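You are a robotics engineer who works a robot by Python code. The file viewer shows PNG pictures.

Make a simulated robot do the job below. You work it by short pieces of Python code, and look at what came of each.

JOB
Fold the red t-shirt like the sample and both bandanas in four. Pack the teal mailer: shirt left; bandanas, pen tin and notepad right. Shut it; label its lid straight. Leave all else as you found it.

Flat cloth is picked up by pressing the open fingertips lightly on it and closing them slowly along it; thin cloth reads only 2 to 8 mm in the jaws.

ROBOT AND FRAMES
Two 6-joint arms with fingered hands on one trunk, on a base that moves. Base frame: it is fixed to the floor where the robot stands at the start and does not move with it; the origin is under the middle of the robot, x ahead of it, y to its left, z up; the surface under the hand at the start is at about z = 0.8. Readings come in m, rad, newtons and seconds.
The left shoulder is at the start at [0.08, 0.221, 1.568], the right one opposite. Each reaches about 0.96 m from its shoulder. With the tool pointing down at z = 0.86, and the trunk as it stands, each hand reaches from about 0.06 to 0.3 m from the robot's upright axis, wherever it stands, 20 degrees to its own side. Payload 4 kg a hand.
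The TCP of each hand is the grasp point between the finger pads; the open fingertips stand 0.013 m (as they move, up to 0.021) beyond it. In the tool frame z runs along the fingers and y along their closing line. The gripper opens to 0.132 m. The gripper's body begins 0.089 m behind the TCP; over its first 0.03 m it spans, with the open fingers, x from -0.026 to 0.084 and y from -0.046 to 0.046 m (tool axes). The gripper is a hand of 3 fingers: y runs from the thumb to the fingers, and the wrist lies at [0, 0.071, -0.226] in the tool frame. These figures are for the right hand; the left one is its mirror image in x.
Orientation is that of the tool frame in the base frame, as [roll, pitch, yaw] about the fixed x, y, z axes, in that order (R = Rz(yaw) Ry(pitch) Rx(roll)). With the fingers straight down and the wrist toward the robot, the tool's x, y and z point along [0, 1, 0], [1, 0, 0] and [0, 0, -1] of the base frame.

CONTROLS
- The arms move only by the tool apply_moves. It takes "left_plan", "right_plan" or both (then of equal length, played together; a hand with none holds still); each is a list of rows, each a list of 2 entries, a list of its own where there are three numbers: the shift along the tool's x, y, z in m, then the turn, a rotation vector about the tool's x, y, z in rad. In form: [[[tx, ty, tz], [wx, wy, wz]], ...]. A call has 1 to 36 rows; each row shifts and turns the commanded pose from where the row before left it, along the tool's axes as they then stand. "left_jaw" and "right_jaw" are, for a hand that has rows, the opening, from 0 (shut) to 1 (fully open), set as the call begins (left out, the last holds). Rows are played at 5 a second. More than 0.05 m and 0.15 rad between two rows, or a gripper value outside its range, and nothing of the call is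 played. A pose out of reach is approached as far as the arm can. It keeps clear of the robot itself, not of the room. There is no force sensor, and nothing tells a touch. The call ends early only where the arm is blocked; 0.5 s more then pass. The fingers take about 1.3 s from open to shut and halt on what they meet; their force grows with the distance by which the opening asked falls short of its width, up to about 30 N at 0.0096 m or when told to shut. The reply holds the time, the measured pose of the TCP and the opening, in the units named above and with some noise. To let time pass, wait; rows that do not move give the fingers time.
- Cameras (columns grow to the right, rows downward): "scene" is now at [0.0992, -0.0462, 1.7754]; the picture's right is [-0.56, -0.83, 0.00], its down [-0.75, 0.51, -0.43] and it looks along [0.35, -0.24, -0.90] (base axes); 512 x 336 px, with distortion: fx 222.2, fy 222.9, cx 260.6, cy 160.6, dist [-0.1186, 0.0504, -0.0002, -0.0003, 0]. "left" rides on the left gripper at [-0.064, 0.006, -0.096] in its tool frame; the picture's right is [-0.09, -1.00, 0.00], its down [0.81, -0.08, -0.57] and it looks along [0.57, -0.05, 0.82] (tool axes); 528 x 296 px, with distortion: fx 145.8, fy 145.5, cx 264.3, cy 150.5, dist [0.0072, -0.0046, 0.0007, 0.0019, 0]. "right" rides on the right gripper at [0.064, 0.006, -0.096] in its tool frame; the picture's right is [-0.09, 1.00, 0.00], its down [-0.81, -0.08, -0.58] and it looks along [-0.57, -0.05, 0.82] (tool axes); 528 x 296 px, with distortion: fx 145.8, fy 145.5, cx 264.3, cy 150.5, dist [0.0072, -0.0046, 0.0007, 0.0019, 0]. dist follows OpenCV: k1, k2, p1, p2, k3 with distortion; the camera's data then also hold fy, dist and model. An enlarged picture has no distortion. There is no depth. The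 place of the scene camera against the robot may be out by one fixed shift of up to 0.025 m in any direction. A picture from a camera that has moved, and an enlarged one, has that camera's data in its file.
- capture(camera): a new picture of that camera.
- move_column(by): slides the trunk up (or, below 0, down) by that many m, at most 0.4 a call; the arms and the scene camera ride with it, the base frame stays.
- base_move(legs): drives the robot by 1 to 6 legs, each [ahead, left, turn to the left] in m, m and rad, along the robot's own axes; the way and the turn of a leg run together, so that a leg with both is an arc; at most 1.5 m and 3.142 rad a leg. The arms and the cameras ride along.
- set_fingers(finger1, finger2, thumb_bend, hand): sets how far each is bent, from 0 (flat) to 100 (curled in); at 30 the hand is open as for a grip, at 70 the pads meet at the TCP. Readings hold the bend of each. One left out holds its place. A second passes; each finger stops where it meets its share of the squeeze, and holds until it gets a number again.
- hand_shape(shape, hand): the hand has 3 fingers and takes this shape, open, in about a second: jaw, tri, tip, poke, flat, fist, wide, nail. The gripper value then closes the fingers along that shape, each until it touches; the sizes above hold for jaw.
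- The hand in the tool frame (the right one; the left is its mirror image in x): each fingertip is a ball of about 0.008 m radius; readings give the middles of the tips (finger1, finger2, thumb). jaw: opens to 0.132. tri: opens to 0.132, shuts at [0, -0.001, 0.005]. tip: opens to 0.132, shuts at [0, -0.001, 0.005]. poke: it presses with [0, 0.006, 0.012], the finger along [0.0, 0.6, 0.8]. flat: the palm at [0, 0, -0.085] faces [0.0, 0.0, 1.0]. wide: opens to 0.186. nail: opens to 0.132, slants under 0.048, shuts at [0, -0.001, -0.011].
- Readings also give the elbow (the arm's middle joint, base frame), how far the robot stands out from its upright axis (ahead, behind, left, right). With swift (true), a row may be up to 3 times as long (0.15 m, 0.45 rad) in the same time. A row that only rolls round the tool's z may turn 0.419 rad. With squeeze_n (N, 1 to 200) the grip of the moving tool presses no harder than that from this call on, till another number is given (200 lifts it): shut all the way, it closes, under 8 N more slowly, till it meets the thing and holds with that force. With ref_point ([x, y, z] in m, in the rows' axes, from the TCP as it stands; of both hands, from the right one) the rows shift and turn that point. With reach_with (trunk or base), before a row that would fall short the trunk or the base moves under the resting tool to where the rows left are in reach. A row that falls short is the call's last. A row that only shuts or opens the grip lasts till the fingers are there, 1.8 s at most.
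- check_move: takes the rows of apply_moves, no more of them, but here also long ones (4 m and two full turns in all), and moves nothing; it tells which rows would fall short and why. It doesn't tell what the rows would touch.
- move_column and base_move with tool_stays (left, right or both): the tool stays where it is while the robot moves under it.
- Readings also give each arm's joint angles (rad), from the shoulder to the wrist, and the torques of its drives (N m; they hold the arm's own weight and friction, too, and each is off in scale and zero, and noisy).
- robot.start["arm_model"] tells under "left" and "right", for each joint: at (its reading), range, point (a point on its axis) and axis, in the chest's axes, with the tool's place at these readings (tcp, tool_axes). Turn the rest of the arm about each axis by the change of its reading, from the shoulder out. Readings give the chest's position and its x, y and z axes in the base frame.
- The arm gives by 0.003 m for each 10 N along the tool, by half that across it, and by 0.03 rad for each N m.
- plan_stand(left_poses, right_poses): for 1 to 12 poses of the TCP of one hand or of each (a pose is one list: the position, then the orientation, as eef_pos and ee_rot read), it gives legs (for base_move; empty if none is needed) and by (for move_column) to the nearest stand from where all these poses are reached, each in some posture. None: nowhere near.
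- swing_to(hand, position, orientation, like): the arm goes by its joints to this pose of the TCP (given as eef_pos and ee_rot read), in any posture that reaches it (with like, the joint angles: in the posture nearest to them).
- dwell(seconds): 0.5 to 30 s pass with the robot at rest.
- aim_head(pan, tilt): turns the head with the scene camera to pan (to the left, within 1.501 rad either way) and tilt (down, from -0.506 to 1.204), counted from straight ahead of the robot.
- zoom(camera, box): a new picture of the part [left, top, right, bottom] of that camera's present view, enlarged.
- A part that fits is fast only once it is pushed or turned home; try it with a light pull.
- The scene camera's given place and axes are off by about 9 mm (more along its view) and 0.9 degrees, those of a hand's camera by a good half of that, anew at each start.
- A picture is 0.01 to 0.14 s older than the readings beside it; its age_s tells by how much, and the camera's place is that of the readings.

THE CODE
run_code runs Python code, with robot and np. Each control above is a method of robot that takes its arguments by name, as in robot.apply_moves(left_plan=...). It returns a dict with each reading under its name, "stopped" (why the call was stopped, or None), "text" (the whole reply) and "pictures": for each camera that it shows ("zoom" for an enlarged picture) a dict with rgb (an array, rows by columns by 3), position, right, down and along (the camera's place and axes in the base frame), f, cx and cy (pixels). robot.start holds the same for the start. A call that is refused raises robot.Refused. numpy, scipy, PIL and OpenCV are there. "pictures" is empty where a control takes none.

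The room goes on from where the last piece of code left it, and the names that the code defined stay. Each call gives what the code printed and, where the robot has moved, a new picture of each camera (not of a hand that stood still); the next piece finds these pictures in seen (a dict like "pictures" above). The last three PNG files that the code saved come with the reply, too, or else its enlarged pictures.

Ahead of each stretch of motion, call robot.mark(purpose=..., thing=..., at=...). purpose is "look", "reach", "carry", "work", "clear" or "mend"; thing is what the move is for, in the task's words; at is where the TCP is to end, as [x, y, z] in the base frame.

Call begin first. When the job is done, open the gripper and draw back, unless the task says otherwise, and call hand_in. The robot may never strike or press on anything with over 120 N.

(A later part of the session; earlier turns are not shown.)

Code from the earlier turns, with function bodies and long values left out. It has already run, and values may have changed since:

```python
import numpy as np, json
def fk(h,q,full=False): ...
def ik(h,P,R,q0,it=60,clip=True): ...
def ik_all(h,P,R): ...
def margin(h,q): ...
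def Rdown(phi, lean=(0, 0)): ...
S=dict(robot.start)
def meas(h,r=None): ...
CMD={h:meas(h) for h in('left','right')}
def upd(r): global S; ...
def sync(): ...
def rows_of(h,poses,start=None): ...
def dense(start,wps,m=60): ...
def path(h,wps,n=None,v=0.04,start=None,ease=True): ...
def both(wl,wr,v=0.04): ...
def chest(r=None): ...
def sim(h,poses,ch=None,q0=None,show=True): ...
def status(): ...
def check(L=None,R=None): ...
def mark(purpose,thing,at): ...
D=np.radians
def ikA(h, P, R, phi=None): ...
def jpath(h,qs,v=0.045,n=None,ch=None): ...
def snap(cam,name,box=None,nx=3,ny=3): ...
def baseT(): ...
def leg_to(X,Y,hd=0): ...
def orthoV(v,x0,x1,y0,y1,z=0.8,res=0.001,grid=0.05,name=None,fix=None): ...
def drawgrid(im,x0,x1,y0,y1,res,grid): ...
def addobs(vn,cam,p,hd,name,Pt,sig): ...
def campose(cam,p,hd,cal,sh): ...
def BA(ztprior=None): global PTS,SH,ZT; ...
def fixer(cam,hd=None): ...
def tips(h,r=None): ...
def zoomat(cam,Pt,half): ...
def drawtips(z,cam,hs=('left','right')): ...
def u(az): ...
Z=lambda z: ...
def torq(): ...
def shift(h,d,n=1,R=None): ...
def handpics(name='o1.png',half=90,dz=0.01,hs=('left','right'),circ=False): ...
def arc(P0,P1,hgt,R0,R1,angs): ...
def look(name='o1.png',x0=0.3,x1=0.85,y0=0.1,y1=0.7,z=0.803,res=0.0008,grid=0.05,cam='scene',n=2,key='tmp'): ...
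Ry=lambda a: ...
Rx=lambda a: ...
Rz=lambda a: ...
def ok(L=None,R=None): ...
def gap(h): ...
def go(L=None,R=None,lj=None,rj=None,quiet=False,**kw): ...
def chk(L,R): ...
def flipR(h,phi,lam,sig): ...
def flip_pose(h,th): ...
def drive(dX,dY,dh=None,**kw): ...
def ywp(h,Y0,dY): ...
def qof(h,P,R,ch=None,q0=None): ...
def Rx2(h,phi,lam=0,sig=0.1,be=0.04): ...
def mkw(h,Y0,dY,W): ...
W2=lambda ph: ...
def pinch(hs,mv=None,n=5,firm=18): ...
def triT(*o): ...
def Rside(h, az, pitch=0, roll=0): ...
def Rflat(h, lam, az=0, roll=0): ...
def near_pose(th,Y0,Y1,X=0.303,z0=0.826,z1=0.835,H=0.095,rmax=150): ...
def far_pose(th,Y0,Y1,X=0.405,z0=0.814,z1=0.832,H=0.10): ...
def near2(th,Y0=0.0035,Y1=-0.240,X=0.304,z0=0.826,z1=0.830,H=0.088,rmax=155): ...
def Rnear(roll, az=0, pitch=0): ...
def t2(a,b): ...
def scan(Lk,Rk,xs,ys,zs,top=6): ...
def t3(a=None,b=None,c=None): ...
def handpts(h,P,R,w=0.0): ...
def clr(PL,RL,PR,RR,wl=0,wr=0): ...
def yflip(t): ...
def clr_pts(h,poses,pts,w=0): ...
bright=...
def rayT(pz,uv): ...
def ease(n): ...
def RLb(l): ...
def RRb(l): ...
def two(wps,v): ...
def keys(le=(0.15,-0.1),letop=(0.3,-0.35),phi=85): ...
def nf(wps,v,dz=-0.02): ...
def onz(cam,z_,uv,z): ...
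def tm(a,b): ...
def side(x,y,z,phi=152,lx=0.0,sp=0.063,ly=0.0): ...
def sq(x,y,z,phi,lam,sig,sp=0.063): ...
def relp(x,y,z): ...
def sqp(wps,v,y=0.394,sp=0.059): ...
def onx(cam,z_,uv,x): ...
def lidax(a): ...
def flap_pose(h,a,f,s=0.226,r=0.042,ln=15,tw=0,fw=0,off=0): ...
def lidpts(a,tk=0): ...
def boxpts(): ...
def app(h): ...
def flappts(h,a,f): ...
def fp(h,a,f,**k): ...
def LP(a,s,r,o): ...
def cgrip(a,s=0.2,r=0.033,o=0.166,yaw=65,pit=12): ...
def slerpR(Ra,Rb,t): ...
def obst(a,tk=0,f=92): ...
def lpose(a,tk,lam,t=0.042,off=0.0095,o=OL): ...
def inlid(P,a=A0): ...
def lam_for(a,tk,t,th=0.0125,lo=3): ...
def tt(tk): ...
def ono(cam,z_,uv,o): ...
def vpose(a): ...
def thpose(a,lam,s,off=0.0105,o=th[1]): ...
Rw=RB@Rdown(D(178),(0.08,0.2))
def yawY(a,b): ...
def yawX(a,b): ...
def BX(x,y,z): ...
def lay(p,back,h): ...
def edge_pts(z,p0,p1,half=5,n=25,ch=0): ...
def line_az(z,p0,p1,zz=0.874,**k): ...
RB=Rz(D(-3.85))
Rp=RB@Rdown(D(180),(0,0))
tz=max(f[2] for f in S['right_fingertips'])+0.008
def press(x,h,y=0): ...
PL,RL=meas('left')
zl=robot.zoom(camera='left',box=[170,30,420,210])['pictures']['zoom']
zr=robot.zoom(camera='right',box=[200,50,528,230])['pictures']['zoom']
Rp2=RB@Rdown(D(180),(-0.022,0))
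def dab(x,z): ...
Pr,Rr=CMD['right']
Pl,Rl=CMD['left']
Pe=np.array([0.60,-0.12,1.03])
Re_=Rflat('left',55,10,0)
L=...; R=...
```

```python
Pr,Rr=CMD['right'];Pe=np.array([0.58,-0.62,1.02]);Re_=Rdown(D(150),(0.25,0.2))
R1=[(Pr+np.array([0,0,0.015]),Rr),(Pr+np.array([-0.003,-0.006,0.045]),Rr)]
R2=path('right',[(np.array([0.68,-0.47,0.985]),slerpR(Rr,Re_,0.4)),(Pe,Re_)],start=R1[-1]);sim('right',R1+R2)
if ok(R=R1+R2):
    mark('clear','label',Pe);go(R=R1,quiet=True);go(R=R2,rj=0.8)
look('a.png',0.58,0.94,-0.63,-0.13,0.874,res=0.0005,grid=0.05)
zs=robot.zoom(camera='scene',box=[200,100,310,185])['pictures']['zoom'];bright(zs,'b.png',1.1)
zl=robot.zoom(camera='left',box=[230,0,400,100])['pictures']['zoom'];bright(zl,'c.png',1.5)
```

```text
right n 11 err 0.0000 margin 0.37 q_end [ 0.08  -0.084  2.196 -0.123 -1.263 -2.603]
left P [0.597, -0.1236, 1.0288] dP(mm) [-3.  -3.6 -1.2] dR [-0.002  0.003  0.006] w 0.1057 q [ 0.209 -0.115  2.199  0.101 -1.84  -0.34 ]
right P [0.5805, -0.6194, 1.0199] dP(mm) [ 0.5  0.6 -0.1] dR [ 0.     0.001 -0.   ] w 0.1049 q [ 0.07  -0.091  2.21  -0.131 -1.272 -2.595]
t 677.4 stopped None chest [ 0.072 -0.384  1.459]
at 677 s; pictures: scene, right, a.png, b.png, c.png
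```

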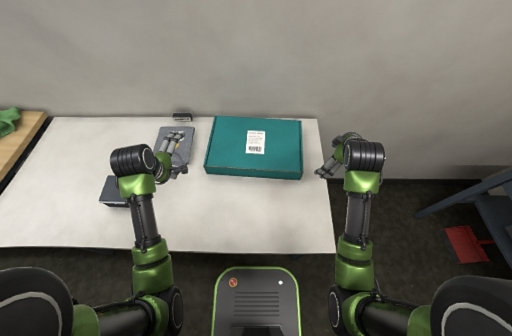

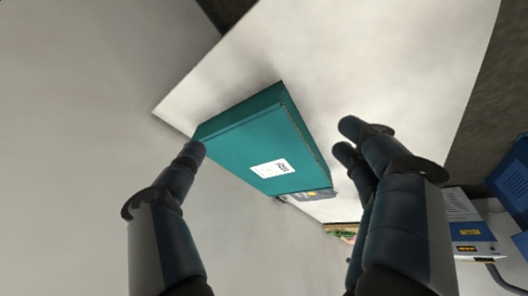

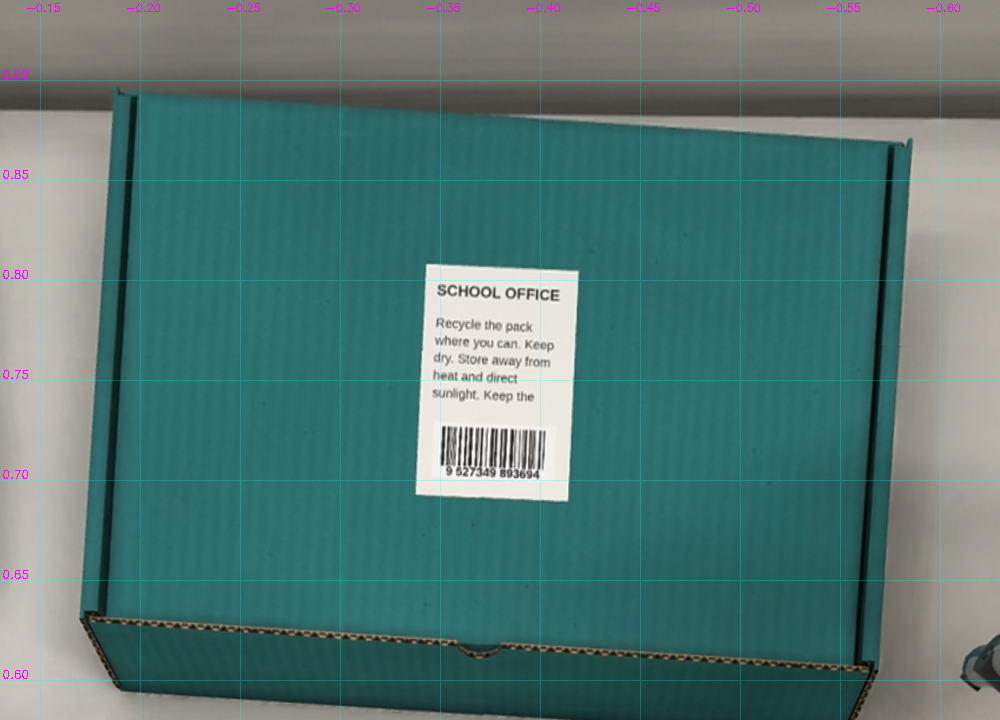

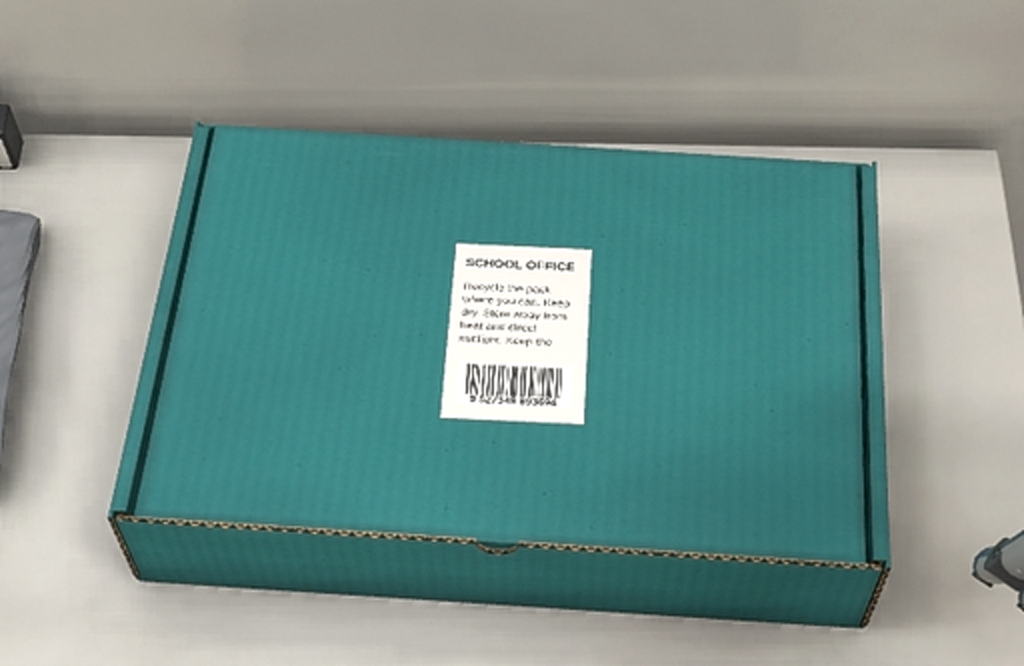

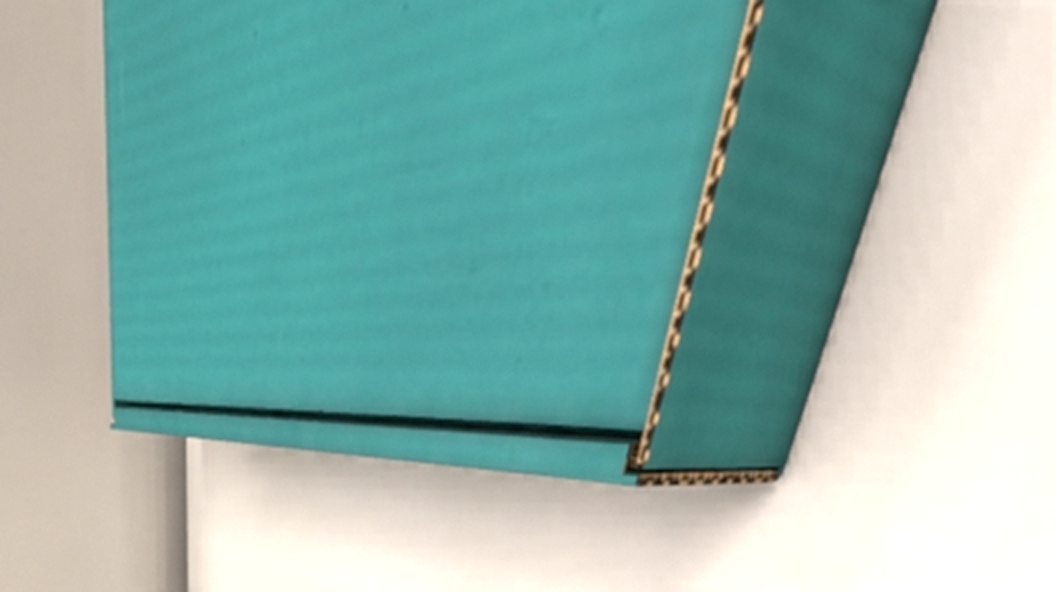

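```python
print('label L',line_az(zs,(455/2,255/2),(442/2,405/2),half=3),'R',line_az(zs,(591/2,262/2),(584/2,412/2),half=3),'far',line_az(zs,(464/2,243/2),(584/2,249/2),half=3))
print('box left',line_az(zs,(194/2,140/2),(114/2,490/2),half=3),'back',line_az(zs,(230/2,127/2),(850/2,164/2),half=3))
zr=robot.zoom(camera='right',box=[180,70,350,210])['pictures']['zoom'];bright(zr,'c.png',1.3)
zl=robot.capture(camera='left')['pictures']['left'];bright(zl,'b.png',1.3)
look('a.png',0.28,0.98,-0.72,0.35,0.80,res=0.001)
```

```text
label L (np.float64(-2.52), array([ 0.749, -0.34 ])) R (np.float64(-2.55), array([ 0.745, -0.416])) far (np.float64(-2.7), array([ 0.807, -0.381]))
box left (np.float64(-3.75), array([ 0.76 , -0.178])) back (np.float64(-3.93), array([ 0.882, -0.39 ]))
at 677 s; pictures: c.png, b.png, a.png
```

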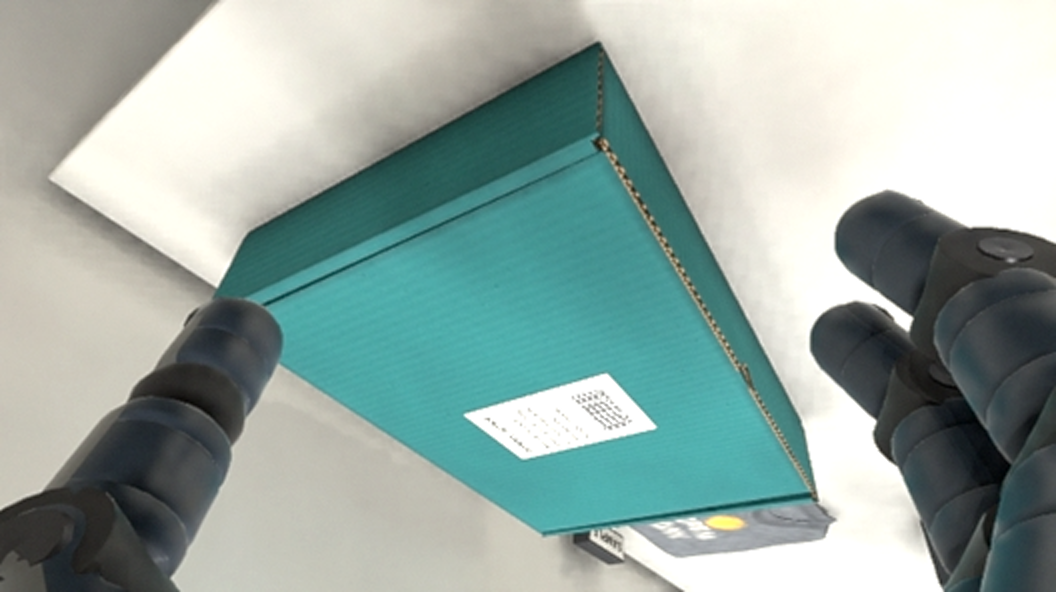

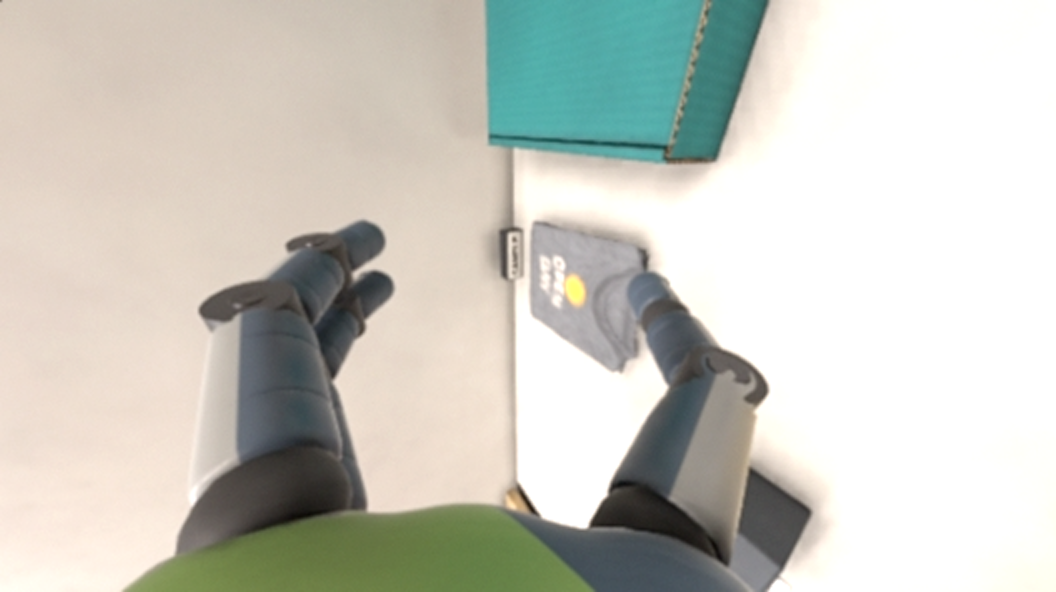

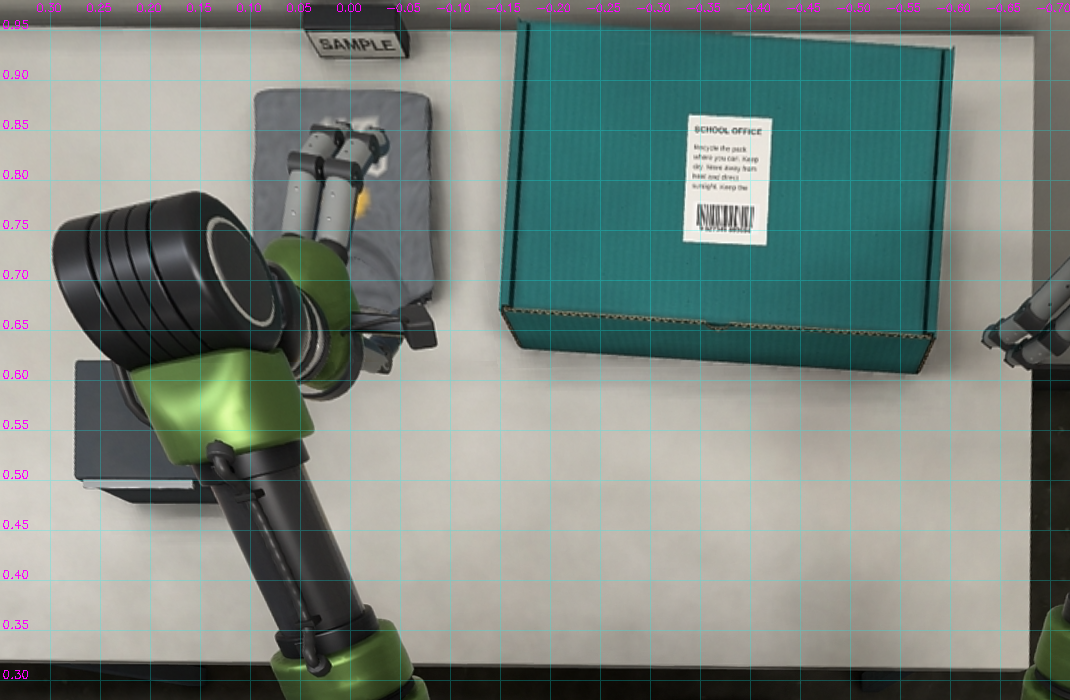

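Request:
hand_in()

```text
Handed in.
```

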